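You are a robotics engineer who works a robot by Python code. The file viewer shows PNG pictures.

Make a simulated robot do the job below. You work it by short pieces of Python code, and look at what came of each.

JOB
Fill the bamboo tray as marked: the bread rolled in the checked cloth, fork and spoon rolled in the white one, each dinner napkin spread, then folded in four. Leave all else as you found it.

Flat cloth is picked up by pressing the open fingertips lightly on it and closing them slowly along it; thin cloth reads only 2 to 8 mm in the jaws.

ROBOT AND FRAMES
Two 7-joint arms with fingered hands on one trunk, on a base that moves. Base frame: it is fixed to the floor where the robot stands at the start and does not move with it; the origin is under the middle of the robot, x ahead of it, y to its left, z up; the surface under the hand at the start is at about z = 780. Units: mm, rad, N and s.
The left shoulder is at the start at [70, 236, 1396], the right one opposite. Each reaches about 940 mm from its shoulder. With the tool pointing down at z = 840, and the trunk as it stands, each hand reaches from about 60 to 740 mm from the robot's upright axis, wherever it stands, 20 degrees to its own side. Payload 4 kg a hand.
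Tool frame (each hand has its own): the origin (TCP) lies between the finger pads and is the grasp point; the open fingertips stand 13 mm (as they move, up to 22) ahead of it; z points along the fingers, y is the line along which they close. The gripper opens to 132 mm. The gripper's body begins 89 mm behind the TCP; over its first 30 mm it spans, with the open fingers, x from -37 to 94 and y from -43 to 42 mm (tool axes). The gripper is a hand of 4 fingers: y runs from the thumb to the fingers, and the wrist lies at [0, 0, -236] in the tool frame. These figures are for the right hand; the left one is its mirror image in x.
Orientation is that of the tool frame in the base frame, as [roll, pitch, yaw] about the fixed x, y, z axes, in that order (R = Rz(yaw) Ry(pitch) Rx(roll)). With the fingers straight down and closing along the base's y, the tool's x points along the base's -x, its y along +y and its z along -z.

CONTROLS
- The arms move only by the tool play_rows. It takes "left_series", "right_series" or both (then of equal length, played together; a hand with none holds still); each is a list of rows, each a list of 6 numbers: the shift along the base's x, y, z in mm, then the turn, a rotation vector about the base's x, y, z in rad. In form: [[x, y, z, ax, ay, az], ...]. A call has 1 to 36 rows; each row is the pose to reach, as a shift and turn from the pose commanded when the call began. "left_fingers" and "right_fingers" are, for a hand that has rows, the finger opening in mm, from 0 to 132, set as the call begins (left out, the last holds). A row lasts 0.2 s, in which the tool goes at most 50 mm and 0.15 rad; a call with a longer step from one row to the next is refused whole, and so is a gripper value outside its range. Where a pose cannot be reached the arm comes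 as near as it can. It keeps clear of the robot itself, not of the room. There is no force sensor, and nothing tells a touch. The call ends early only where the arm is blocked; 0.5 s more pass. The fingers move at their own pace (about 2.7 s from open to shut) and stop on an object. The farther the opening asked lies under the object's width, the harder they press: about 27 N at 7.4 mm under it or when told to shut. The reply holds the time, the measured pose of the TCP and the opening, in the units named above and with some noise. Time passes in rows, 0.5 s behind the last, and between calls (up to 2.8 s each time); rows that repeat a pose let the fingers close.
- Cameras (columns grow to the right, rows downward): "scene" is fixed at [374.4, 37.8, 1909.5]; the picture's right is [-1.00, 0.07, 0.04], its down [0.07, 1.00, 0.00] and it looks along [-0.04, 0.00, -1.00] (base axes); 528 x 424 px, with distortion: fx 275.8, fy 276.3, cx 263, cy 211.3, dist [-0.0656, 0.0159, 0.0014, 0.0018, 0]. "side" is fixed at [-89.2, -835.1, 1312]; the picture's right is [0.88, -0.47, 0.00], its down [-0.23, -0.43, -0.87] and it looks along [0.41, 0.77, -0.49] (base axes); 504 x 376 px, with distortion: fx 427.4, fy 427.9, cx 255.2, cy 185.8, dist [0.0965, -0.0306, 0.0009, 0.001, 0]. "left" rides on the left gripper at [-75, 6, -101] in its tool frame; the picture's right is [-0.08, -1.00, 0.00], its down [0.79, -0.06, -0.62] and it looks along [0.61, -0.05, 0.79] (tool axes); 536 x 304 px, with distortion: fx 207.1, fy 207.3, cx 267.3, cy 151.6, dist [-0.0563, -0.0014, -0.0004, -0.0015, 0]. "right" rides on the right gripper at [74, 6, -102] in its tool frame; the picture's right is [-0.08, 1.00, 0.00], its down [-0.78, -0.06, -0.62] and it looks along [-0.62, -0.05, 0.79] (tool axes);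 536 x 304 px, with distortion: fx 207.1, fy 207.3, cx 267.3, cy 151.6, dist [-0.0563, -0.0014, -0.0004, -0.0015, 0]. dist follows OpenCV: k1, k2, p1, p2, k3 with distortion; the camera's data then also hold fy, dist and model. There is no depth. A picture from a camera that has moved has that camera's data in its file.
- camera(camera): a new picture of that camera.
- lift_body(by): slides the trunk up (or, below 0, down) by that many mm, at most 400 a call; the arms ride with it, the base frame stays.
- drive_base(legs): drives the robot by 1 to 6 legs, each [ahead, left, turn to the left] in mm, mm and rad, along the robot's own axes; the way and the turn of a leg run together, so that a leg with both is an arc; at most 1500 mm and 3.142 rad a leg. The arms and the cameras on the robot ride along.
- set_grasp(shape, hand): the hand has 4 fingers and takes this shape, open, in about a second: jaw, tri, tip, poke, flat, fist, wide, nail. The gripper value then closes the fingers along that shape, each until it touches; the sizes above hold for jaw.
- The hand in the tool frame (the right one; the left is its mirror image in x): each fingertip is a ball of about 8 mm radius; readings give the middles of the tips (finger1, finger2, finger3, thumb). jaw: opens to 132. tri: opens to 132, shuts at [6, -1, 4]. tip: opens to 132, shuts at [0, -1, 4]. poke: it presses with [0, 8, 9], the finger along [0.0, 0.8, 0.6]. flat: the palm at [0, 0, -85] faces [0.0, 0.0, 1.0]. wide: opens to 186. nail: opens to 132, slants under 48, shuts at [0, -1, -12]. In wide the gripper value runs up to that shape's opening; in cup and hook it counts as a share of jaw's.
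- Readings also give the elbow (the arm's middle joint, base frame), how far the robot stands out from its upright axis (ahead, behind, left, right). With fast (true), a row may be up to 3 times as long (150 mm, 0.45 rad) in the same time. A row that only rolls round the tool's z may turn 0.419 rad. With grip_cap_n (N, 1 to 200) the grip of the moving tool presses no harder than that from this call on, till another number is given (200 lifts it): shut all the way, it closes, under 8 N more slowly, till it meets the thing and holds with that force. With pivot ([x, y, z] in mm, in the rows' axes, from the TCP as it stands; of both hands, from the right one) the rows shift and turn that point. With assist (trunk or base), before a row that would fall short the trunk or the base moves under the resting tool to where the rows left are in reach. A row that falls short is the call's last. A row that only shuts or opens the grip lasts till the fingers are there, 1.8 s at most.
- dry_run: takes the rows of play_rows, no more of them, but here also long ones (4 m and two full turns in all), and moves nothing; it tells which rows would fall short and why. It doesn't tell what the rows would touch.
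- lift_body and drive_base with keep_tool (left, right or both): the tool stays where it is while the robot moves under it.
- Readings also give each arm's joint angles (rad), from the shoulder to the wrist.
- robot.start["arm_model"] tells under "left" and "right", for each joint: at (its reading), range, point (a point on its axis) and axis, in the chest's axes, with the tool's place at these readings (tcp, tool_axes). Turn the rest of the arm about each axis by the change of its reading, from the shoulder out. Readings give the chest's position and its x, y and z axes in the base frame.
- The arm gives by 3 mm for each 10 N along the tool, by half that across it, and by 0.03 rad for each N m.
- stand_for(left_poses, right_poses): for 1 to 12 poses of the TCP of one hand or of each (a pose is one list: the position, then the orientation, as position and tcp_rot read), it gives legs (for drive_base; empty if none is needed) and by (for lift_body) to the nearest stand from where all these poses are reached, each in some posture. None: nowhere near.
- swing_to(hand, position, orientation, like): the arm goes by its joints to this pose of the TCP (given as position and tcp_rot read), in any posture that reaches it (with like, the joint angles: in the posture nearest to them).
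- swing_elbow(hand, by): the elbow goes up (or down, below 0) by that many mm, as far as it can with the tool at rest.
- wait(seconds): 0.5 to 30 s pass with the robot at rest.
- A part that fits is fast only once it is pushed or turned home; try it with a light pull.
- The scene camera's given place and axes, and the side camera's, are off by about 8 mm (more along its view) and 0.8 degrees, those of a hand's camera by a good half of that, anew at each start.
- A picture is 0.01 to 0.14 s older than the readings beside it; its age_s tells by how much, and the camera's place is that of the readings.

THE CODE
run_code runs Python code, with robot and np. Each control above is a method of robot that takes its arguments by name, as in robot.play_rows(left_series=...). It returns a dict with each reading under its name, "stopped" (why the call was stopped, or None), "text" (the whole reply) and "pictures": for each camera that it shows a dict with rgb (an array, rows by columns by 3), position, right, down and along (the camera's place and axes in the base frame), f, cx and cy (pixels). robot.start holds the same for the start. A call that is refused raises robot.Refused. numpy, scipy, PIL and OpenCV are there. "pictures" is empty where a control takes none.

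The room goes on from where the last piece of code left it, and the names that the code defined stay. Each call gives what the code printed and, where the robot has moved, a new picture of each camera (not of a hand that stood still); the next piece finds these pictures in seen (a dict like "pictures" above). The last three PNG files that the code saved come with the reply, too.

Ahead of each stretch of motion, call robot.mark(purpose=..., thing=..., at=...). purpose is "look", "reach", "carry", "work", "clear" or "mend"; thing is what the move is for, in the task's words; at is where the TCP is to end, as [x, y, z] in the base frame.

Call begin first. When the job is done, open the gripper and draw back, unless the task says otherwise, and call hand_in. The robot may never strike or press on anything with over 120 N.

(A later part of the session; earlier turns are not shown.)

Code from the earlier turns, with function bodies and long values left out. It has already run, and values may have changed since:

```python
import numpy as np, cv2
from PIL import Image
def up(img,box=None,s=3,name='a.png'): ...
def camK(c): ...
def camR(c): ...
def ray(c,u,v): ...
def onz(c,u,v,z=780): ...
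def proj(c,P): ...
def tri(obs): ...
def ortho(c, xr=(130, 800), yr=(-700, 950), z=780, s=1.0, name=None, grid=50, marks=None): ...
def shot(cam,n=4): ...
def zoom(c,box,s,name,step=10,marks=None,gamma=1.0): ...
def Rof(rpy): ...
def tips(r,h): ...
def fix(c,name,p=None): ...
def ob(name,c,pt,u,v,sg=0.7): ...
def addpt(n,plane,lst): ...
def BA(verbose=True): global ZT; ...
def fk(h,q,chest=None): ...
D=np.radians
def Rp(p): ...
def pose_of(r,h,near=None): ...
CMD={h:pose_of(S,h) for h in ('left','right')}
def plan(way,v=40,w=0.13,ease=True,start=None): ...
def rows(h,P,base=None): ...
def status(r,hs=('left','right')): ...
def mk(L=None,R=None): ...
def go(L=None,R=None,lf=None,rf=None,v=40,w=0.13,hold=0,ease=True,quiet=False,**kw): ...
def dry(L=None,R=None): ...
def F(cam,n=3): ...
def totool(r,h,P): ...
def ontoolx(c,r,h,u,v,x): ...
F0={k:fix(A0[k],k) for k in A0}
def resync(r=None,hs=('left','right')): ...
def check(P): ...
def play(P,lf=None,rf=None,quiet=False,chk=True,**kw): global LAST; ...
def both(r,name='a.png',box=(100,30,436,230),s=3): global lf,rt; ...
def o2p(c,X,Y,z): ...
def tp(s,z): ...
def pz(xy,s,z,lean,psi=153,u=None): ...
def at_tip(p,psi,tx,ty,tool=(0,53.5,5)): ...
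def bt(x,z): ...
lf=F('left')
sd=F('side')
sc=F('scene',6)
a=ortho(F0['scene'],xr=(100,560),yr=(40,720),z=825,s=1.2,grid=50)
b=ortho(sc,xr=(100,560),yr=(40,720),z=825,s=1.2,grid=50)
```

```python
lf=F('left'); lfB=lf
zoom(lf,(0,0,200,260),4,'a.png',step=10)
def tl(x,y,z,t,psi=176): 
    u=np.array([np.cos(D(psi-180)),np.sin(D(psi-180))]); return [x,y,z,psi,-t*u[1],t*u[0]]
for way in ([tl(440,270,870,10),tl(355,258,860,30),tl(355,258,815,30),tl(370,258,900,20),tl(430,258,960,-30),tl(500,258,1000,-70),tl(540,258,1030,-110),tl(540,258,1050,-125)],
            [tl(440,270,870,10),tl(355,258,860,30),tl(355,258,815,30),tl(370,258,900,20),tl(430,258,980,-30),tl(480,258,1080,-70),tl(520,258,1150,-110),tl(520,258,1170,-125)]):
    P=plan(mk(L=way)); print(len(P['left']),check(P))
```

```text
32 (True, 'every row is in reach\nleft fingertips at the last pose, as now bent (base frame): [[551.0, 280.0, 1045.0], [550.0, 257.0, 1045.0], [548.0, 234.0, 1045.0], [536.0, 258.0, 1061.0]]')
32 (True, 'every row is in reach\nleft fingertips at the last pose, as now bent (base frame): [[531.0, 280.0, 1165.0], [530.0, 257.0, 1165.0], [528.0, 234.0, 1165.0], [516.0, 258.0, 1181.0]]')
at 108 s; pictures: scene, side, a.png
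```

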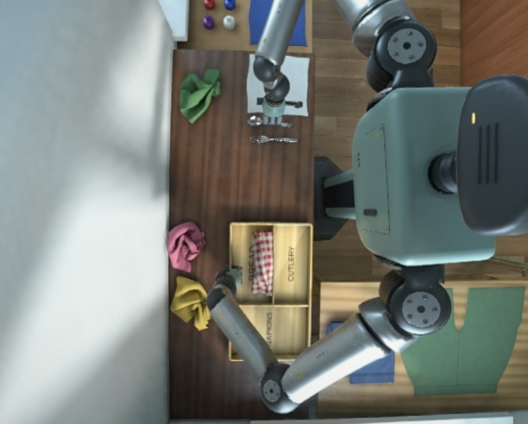

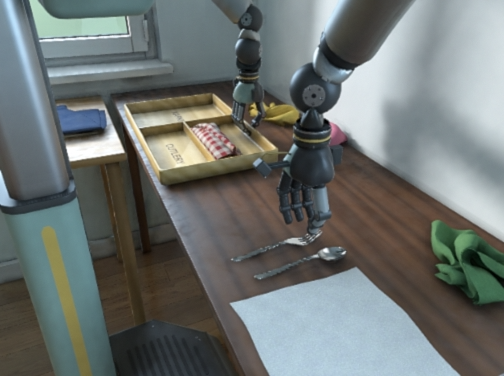

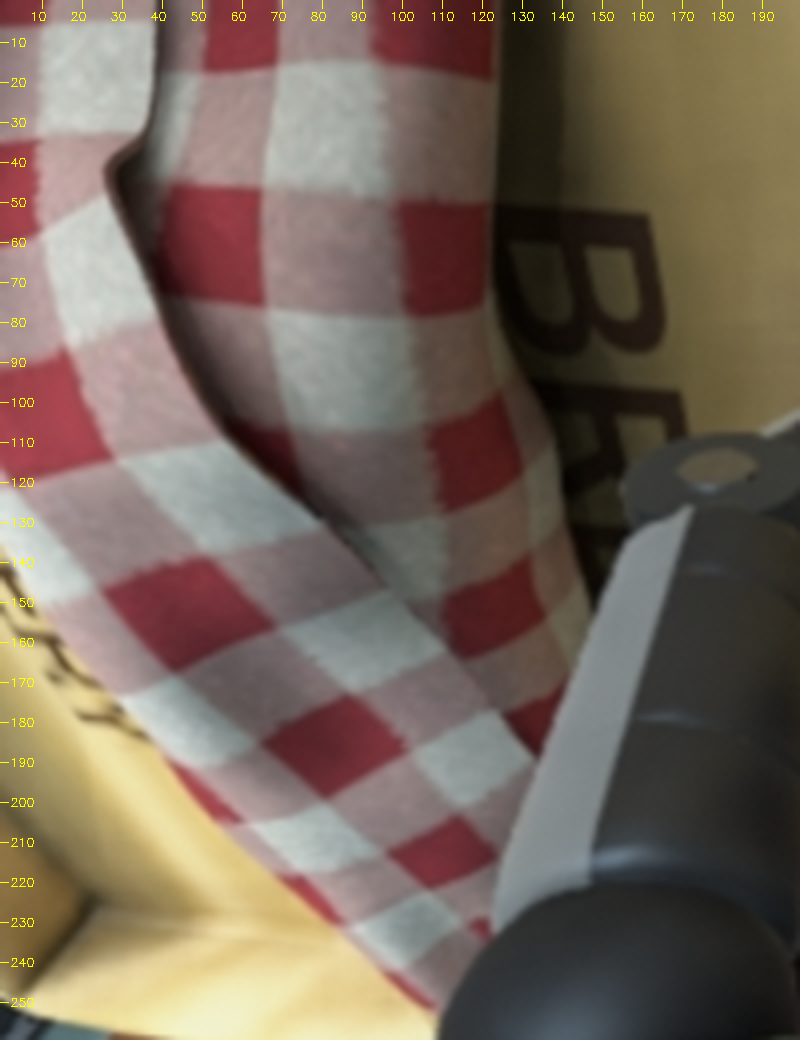

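```python
robot.mark(purpose='clear',thing='bamboo tray',at=[481,290,860])
P=plan(mk(L=[[481,290,856,176,0,0]]),v=14); P['left']=np.vstack([[CMD['left']]*2,P['left']])
r=play(P,lf=40,grip_cap_n=200,quiet=True)
robot.mark(purpose='mend',thing='bread rolled in the checked cloth',at=[349,253,816])
r=go(L=[tl(420,268,882,8),tl(362,253,875,15),tl(357,253,850,15)],lf=96,v=[22,20,14])
lf=F('left'); zoom(lf,(100,0,440,260),3,'a.png',step=20)
print(tips(r,'left'))
```

```text
left at [357.6 254.  849.9 176.4   1.1  14.6] err [ 0.6  1.  -0.1  0.4  0.  -0.4] w 93.0 q [1.34, 0.75, -2.08, 1.8, -1.1, -0.1, -0.61] elb [ 334.  453. 1318.]
   tips [[-23.1, 55.4, 5.5], [0.0, 56.2, 4.9], [23.9, 55.3, 5.4], [0.5, -56.6, 3.9]]
[[304.2 280.5 858.7]
 [302.1 257.5 859.4]
 [301.3 233.6 858.6]
 [411.2 250.2 831.8]]
at 113 s; pictures: scene, left, side, a.png
```

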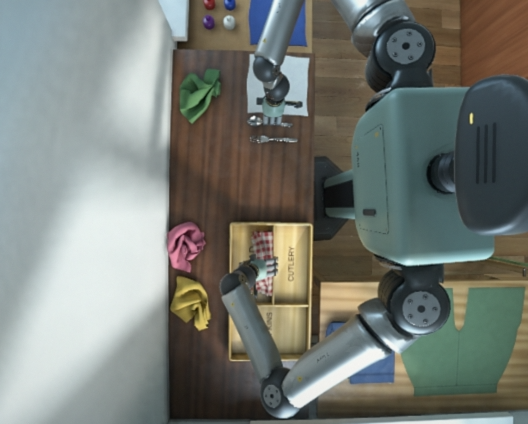

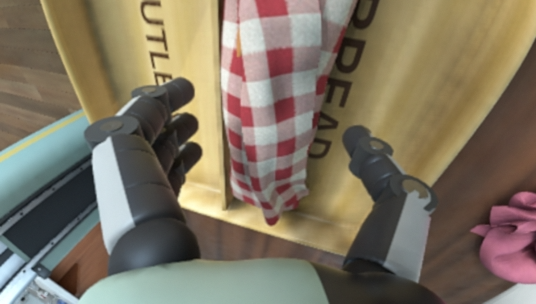

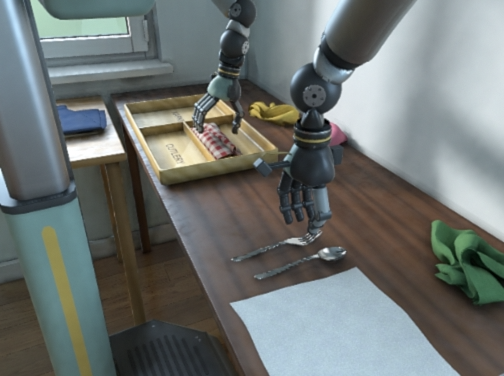

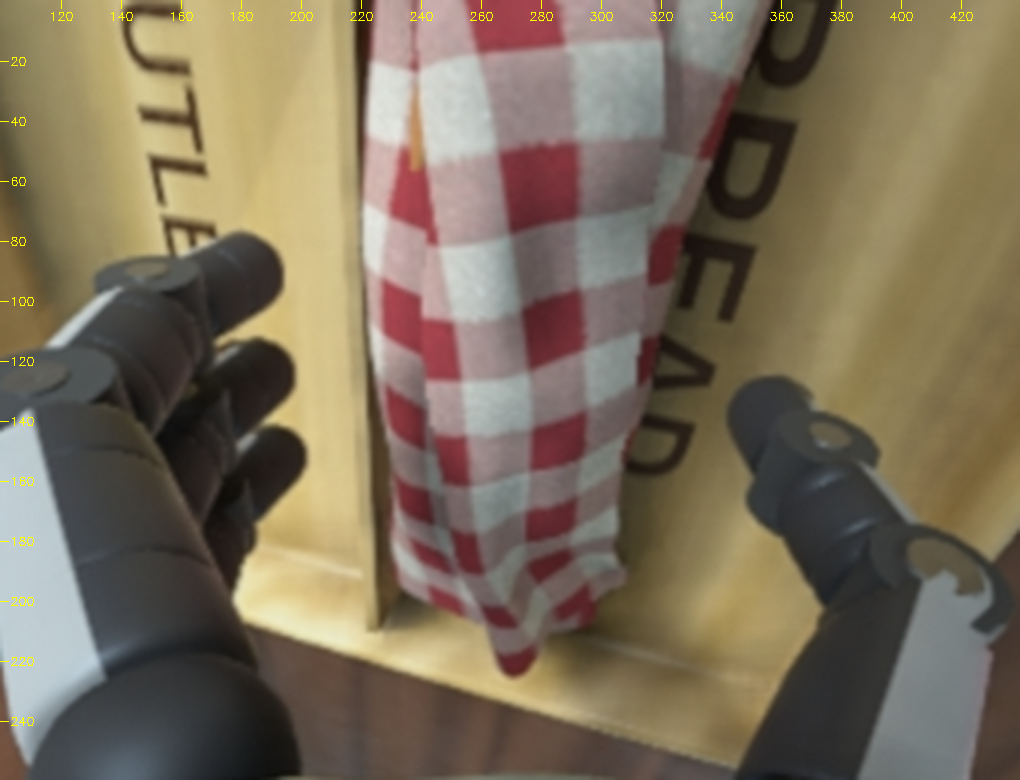

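```python
for a,b in [((321,44),(38,33)),((313,113),(80,130)),((310,133),(95,148)),((307,152),(113,166))]:
    print(tri([(lf,*a),(lfB,*b)]))
r=go(L=[tl(349,253,817,15)],v=12,quiet=True)
r=go(L=[tl(349,253,816,15)],lf=45,hold=7,grip_cap_n=5)
lf=F('left'); zoom(lf,(100,0,440,260),3,'a.png',step=20); print(tips(r,'left'))
```

```text
(array([380.4, 330.4, 835. ]), [23.830869332884866, 23.83086933288481])
(array([378.7, 288.9, 838.6]), [18.804010239882306, 18.80401023988236])
(array([378.8, 275.4, 837.6]), [19.086967913624306, 19.086967913624292])
(array([378.8, 257.8, 833.6]), [18.79485310087653, 18.794853100876683])
left at [350.2 252.4 818.2 176.3   1.2  14.7] err [ 1.2 -0.6  2.2  0.3  0.1 -0.3] w 68.4 q [1.27, 0.72, -2.09, 1.73, -1.05, -0.13, -0.64] elb [ 330.  444. 1298.]
   tips [[-22.9, 45.0, 4.4], [0.7, 45.0, 5.5], [22.7, 46.0, 5.0], [0.6, -41.5, 3.2]]
[[307.1 278.1 825.5]
 [305.3 254.6 824.3]
 [303.1 232.7 825. ]
 [389.4 249.3 804.5]]
at 117 s; pictures: scene, left, side, a.png
```

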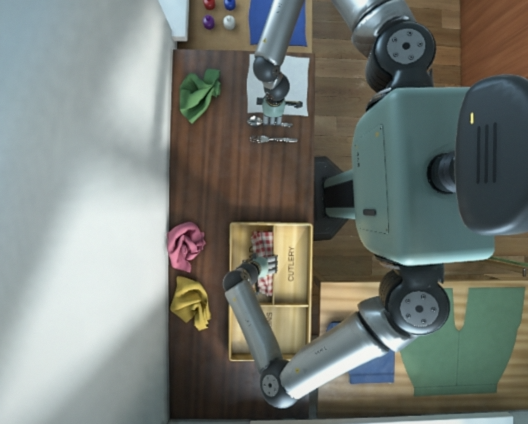

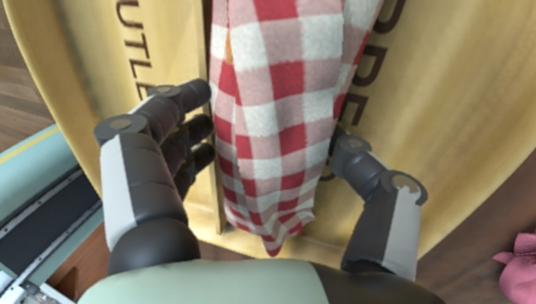

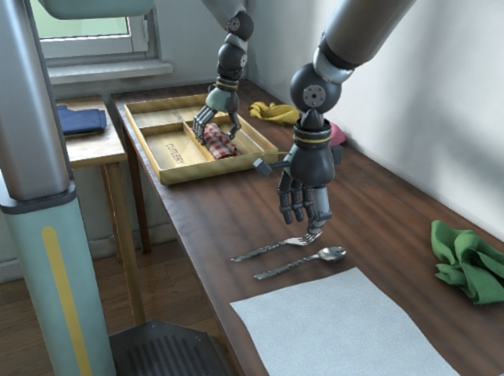

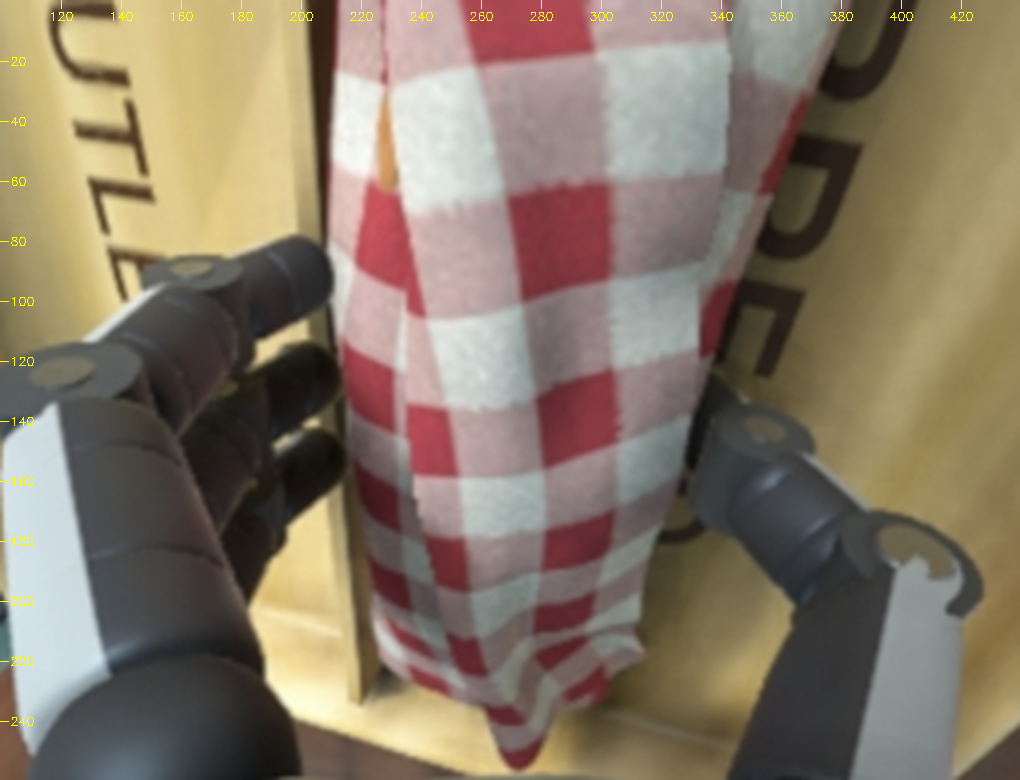

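```python
r=go(L=[tl(349.5,253,820.5,15)],lf=45,hold=5,grip_cap_n=5)
lf=F('left'); zoom(lf,(100,0,440,260),3,'a.png',step=20); print(tips(r,'left'))
```

```text
left at [350.6 253.1 820.9 176.4   1.   14.5] err [ 1.1  0.1  0.4  0.4 -0.  -0.5] w 65.1 q [1.28, 0.73, -2.09, 1.75, -1.05, -0.13, -0.64] elb [ 331.  446. 1302.]
   tips [[-22.6, 41.6, 5.1], [0.2, 42.8, 4.7], [22.3, 42.3, 5.7], [0.1, -40.3, 4.9]]
[[310.6 278.3 826.4]
 [308.1 255.6 827.1]
 [306.9 233.5 826. ]
 [388.3 250.6 806. ]]
at 120 s; pictures: scene, left, side, a.png
```

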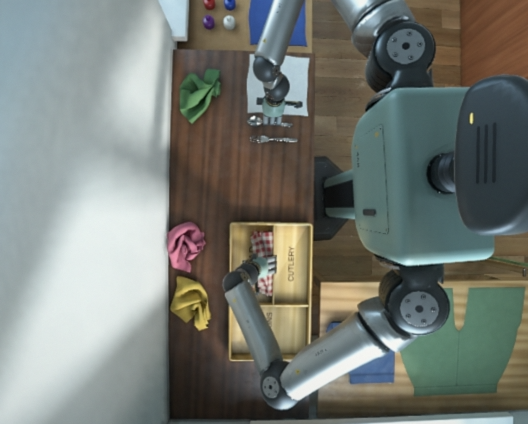

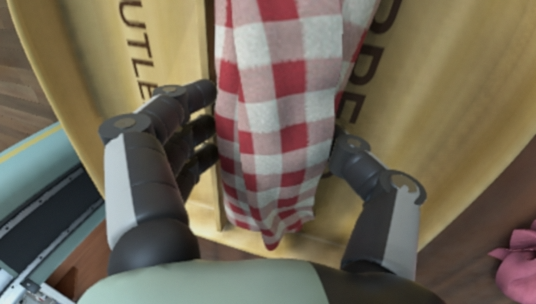

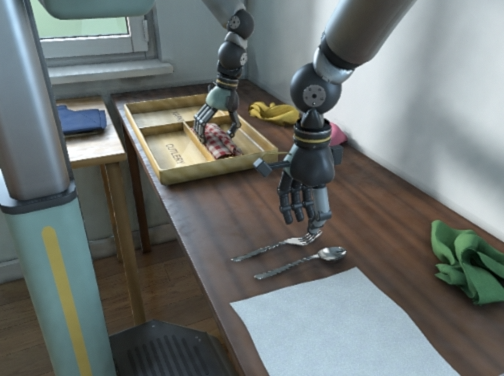

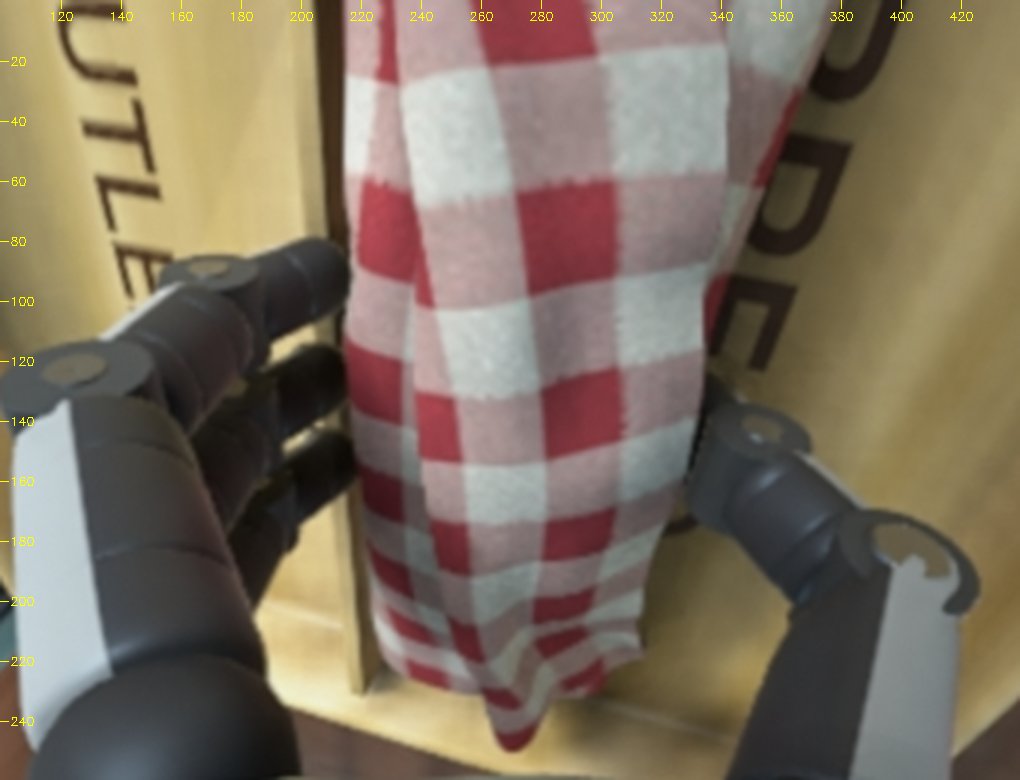

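```python
robot.mark(purpose='mend',thing='checked cloth',at=[530,255,1070])
r=go(L=[tl(356,253,865,14),tl(385,254,915,-15)],v=16,w=0.12,lf=45,grip_cap_n=6)
lf=F('left'); zoom(lf,(100,0,440,260),3,'a.png',step=20)
```

```text
left at [385.4 254.2 914.8 176.6  -0.8 -15.4] err [ 0.4  0.2 -0.2  0.6  0.2 -0.4] w 64.0 q [1.39, 1.03, -2.08, 2.24, -0.9, -0.7, -0.62] elb [ 266.  520. 1347.]
   tips [[-22.6, 41.6, 5.1], [-0.1, 42.3, 5.6], [23.0, 42.8, 6.8], [0.1, -40.3, 4.9]]
at 122 s; pictures: scene, left, side, a.png
```

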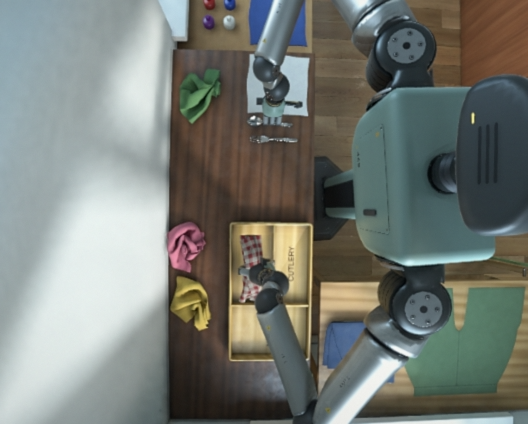

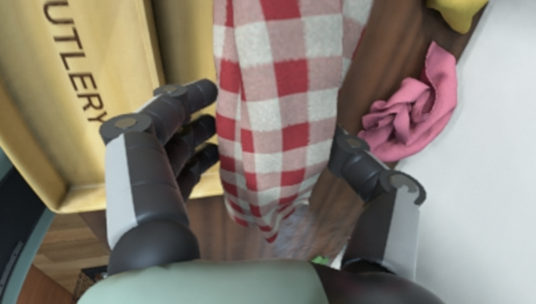

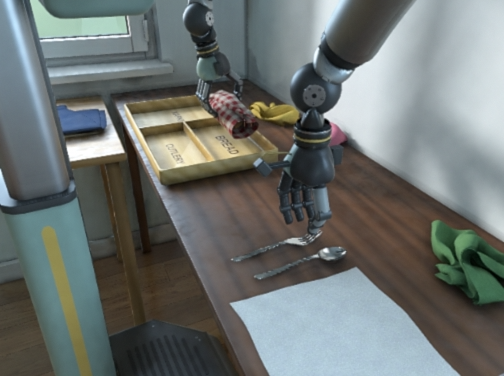

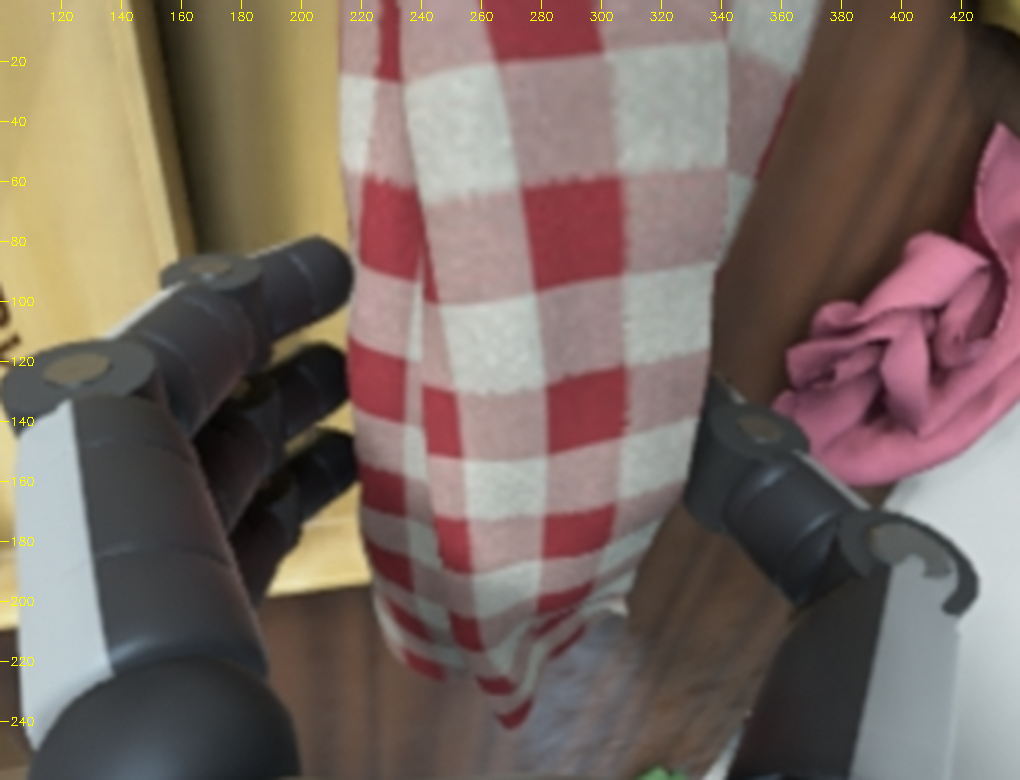

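```python
r=go(L=[tl(440,255,975,-50),tl(490,255,1030,-90),tl(520,255,1070,-125)],v=30,w=0.125)
lf=F('left'); zoom(lf,(100,0,440,260),3,'a.png',step=20)
sd=F('side'); zoom(sd,(150,0,330,130),6,'b.png')
```

```text
left at [ 520.4  254.2 1069.9  176.3   -8.4 -125.1] err [ 0.4 -0.8 -0.1  0.3  0.4 -0.4] w 61.7 q [0.11, 0.6, -1.13, 1.42, 1.46, 0.47, -2.29] elb [ 118.  409. 1096.]
   tips [[-22.5, 41.6, 5.6], [-0.5, 42.2, 5.0], [22.6, 40.1, 5.1], [0.1, -38.7, 3.3]]
at 127 s; pictures: scene, left, side, a.png, b.png
```

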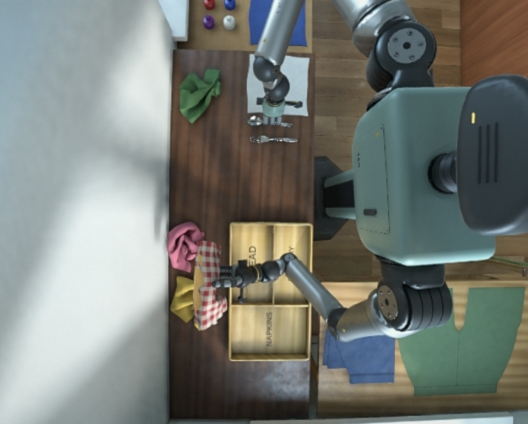

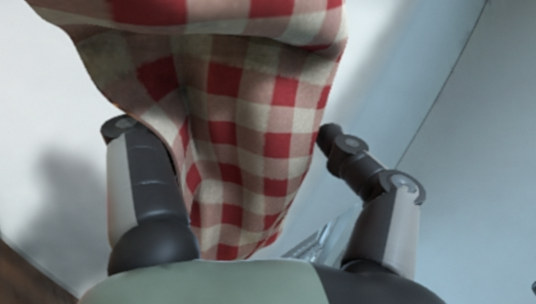

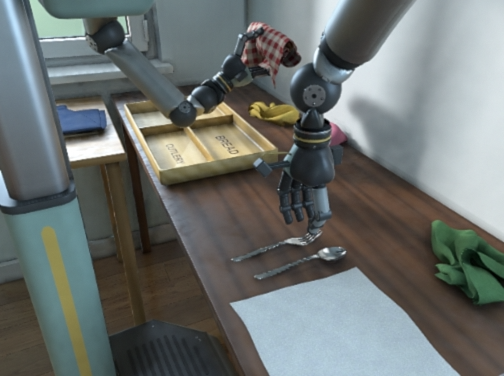

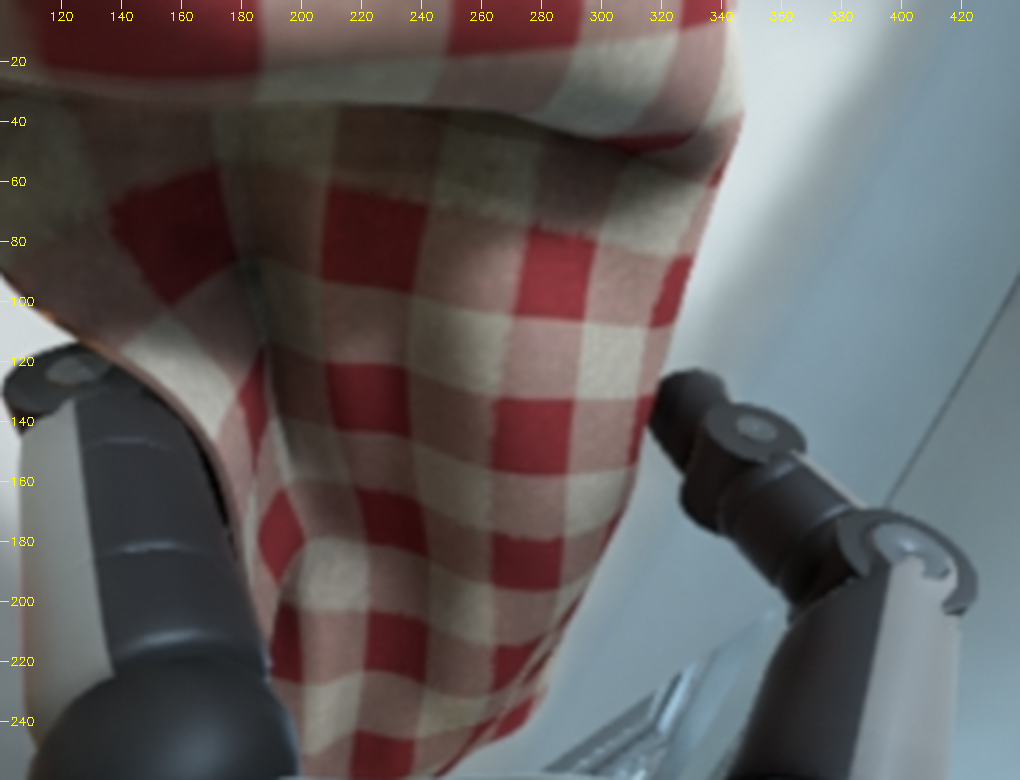

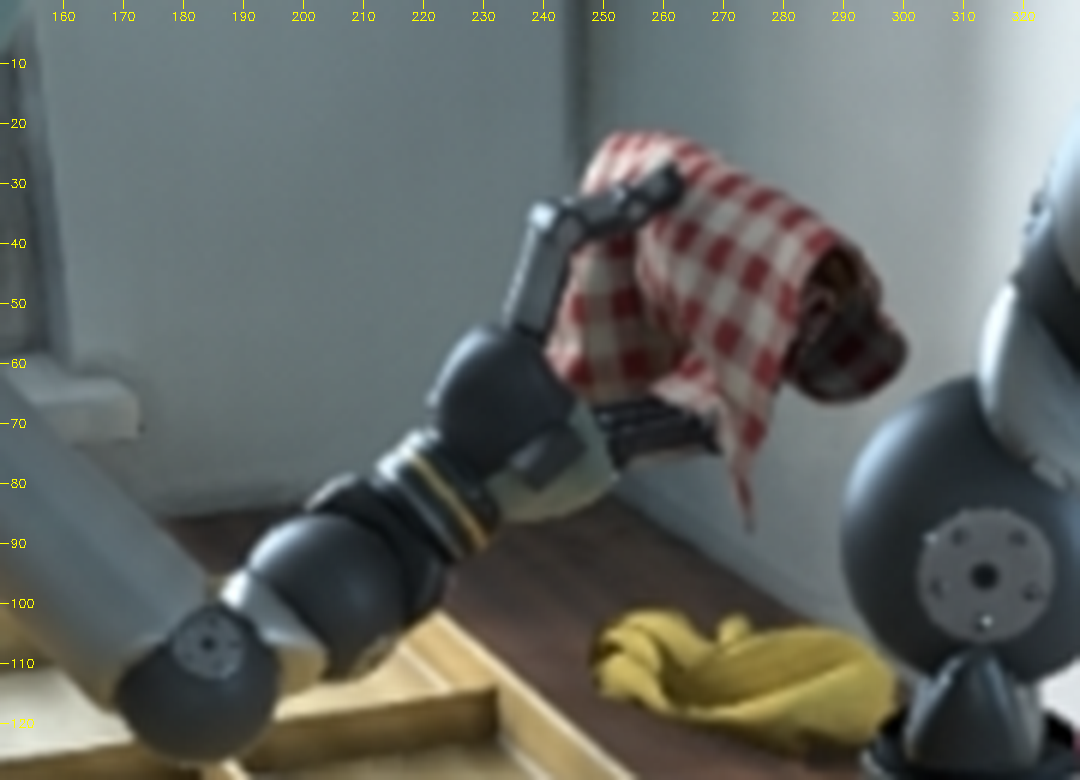

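```python
robot.mark(purpose='carry',thing='bread rolled in the checked cloth',at=[400,257,823])
r=go(L=[tl(490,255,1030,-90),tl(445,255,975,-50),tl(408,256,900,-10),tl(400,257,850,3),tl(400,257,823,4)],v=[30,30,30,22,10],w=0.125)
lf=F('left'); zoom(lf,(60,0,476,280),2.6,'a.png',step=20)
sd=F('side'); zoom(sd,(150,60,330,190),6,'b.png')
```

```text
left at [401.8 256.  826.9 176.5   0.6   3.5] err [ 1.8 -1.   3.9  0.5  0.3 -0.5] w 61.9 q [0.89, 0.84, -1.47, 1.73, -1.25, -0.46, -0.84] elb [ 267.  475. 1238.]
   tips [[-22.5, 41.6, 5.6], [-0.5, 42.2, 5.0], [22.6, 40.1, 5.1], [-0.6, -38.4, 3.0]]
at 132 s; pictures: scene, left, side, a.png, b.png
```

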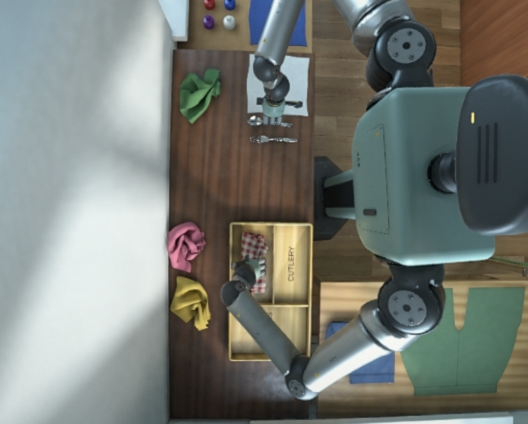

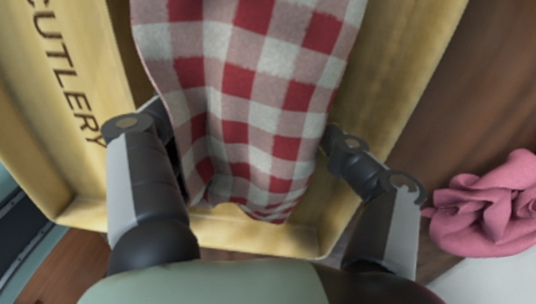

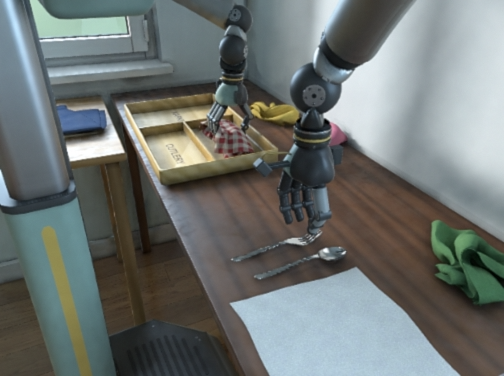

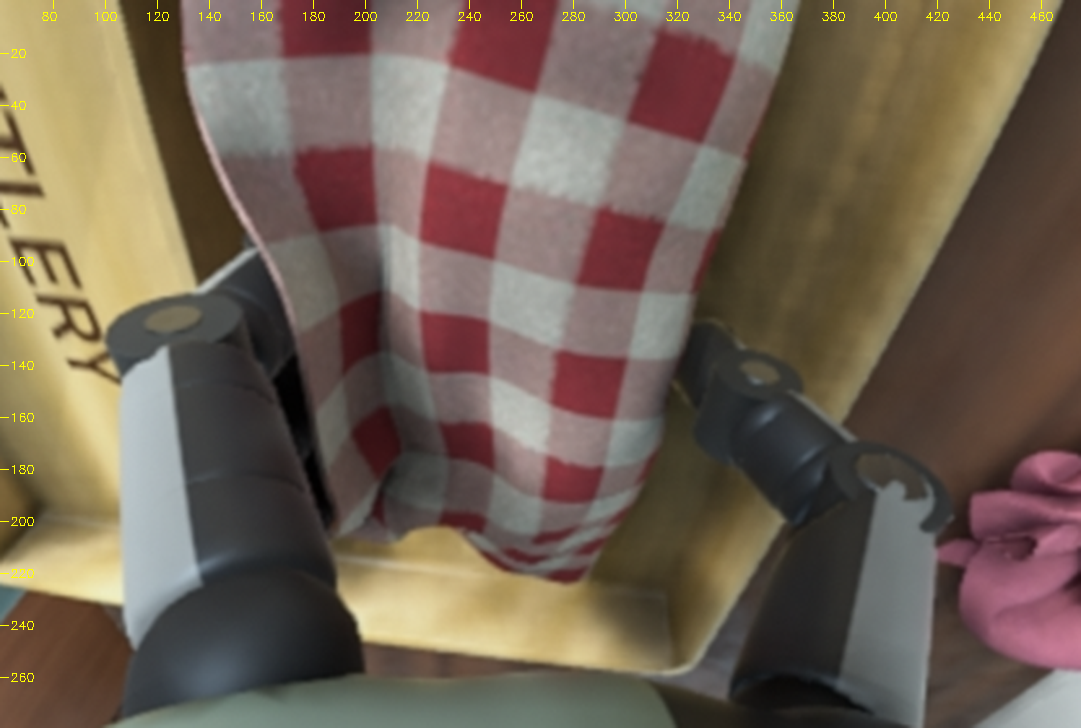

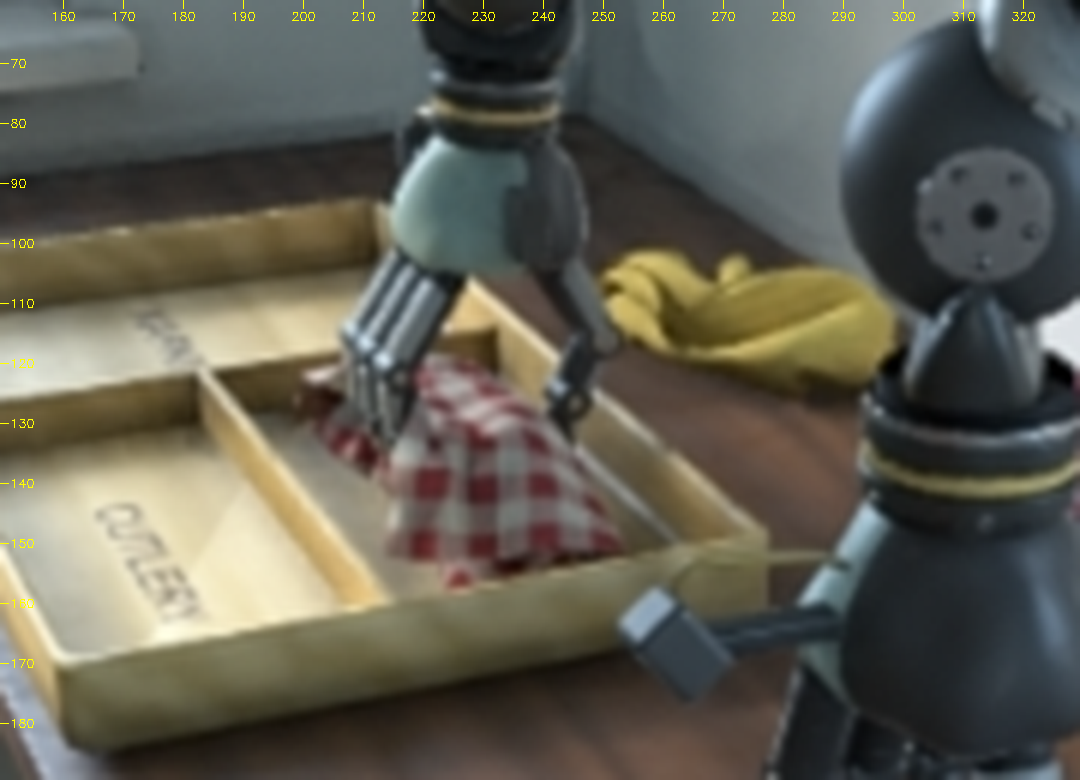

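```python
robot.mark(purpose='clear',thing='bread rolled in the checked cloth',at=[370,240,920])
P=plan(mk(L=[tl(388,258,829,4)]),v=4,ease=False); P['left']=np.vstack([[tl(400,257,826,4)]*2,P['left'],P['left'][-1:]])
r=play(P,lf=114,grip_cap_n=200,quiet=True)
lf=F('left'); zoom(lf,(60,0,476,280),2.6,'a.png',step=20)
r=go(L=[tl(384,258,880,3),tl(340,215,925,0)],v=[14,25])
sd=F('side'); zoom(sd,(150,60,330,190),6,'b.png')
sc=F('scene',6); ortho(sc,xr=(250,530),yr=(60,470),z=815,s=3,grid=25,name='c.png')
```

```text
left at [339.7 214.3 925.  176.2   0.1  -0.4] err [-0.3 -0.7  0.   0.2  0.1 -0.4] w 114.5 q [1.3, 0.87, -1.86, 2.23, -1.27, -0.45, -0.32] elb [ 305.  481. 1320.]
   tips [[-22.5, 65.5, 5.1], [0.0, 64.9, 5.9], [23.3, 66.2, 6.3], [0.2, -67.2, 4.0]]
at 135 s; pictures: scene, left, side, a.png, b.png, c.png
```

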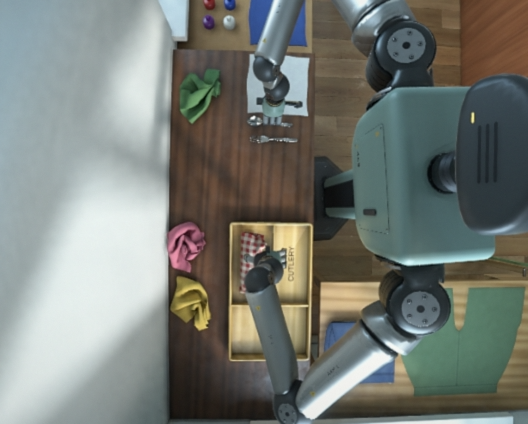

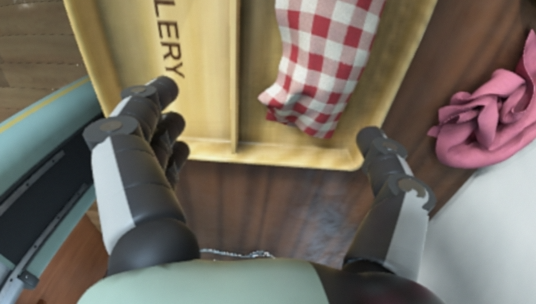

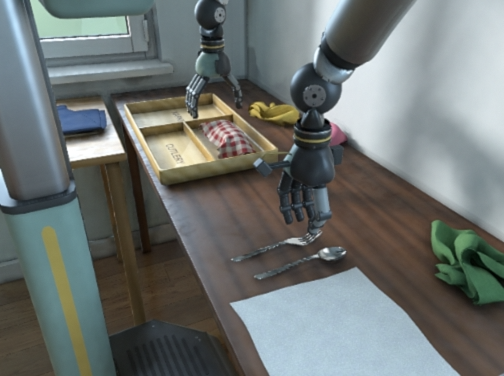

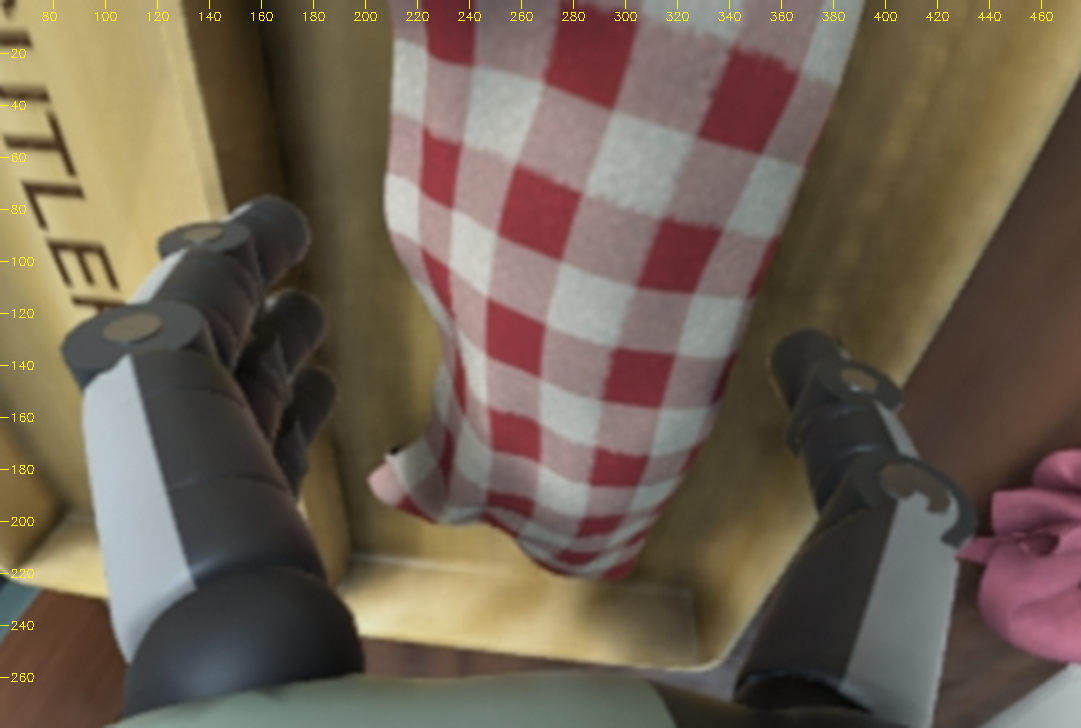

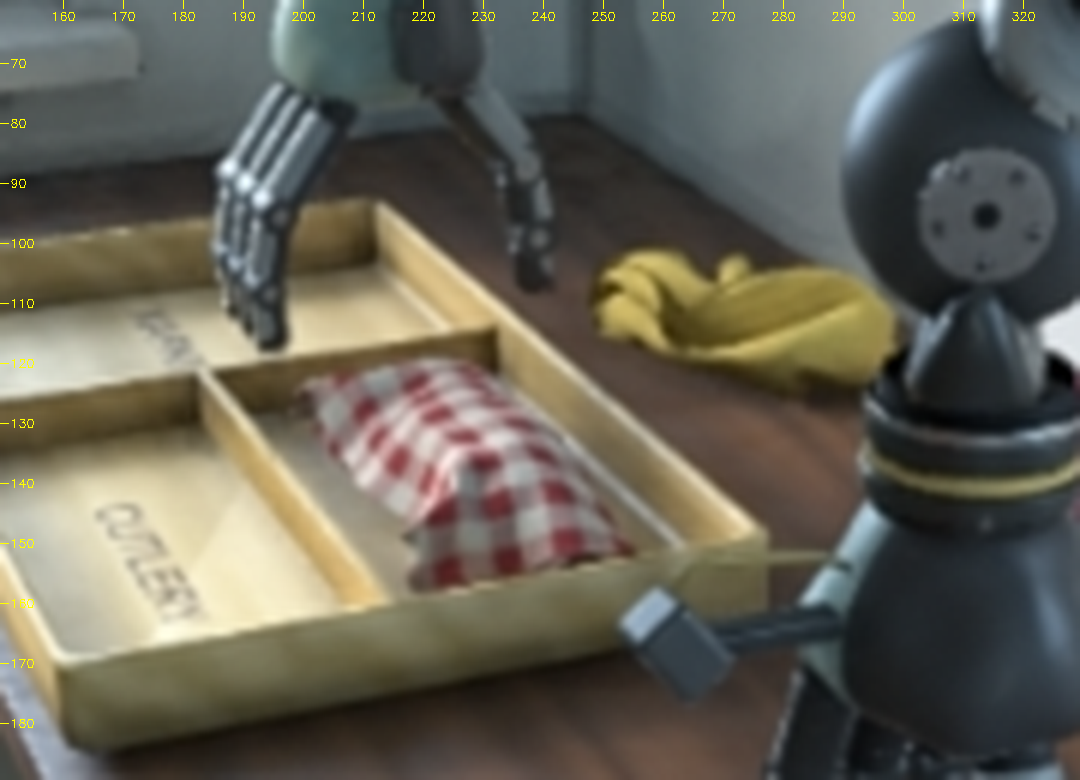

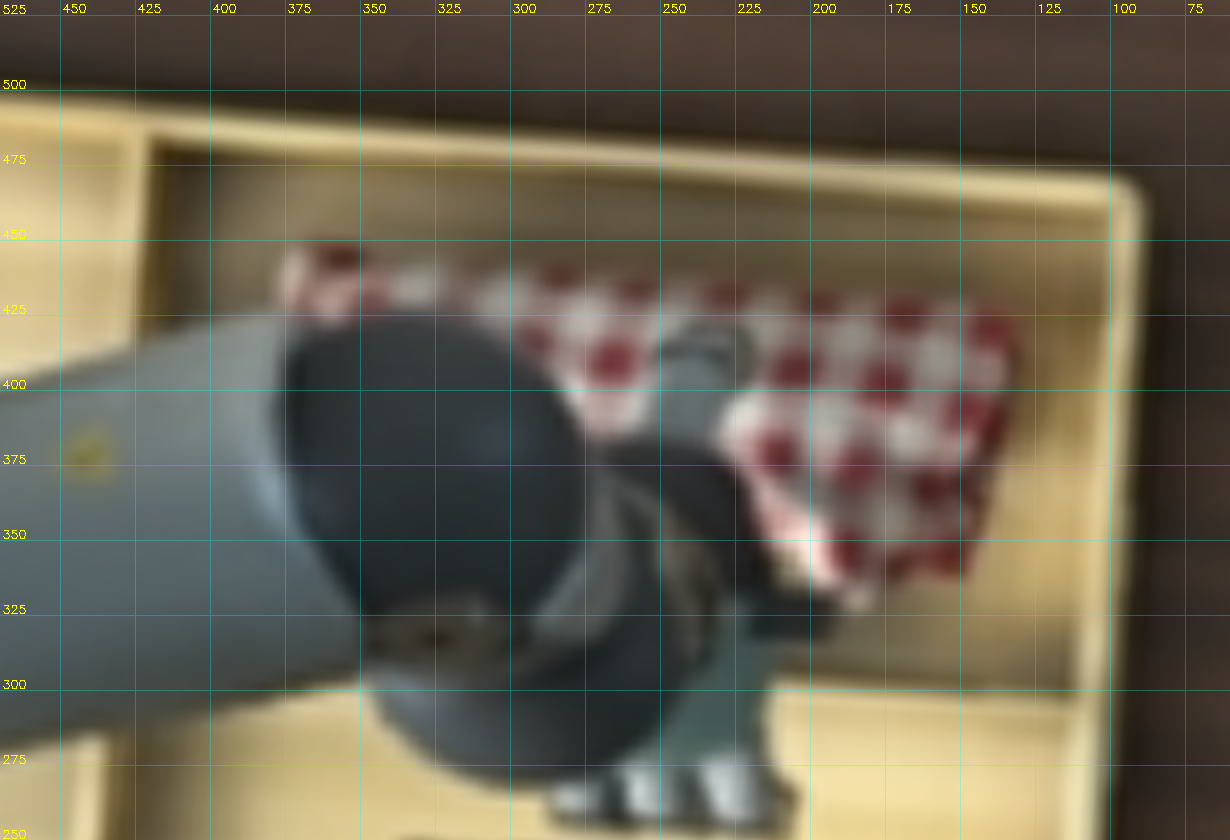

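```python
rt=F('right',5); sd=F('side',6); sc=F('scene',6)
zoom(sd,(220,215,360,290),10,'a.png')
zoom(rt,(220,0,400,175),6,'b.png')
a=ortho(rt,xr=(160,400),yr=(-350,-200),z=790,s=4,grid=25); b=ortho(sd,xr=(160,400),yr=(-350,-200),z=790,s=4,grid=25); c=ortho(sc,xr=(160,400),yr=(-350,-200),z=790,s=4,grid=25)
Image.fromarray(np.hstack([a,b,c])).save('c.png')
```

```text
at 135 s; pictures: a.png, b.png, c.png
```

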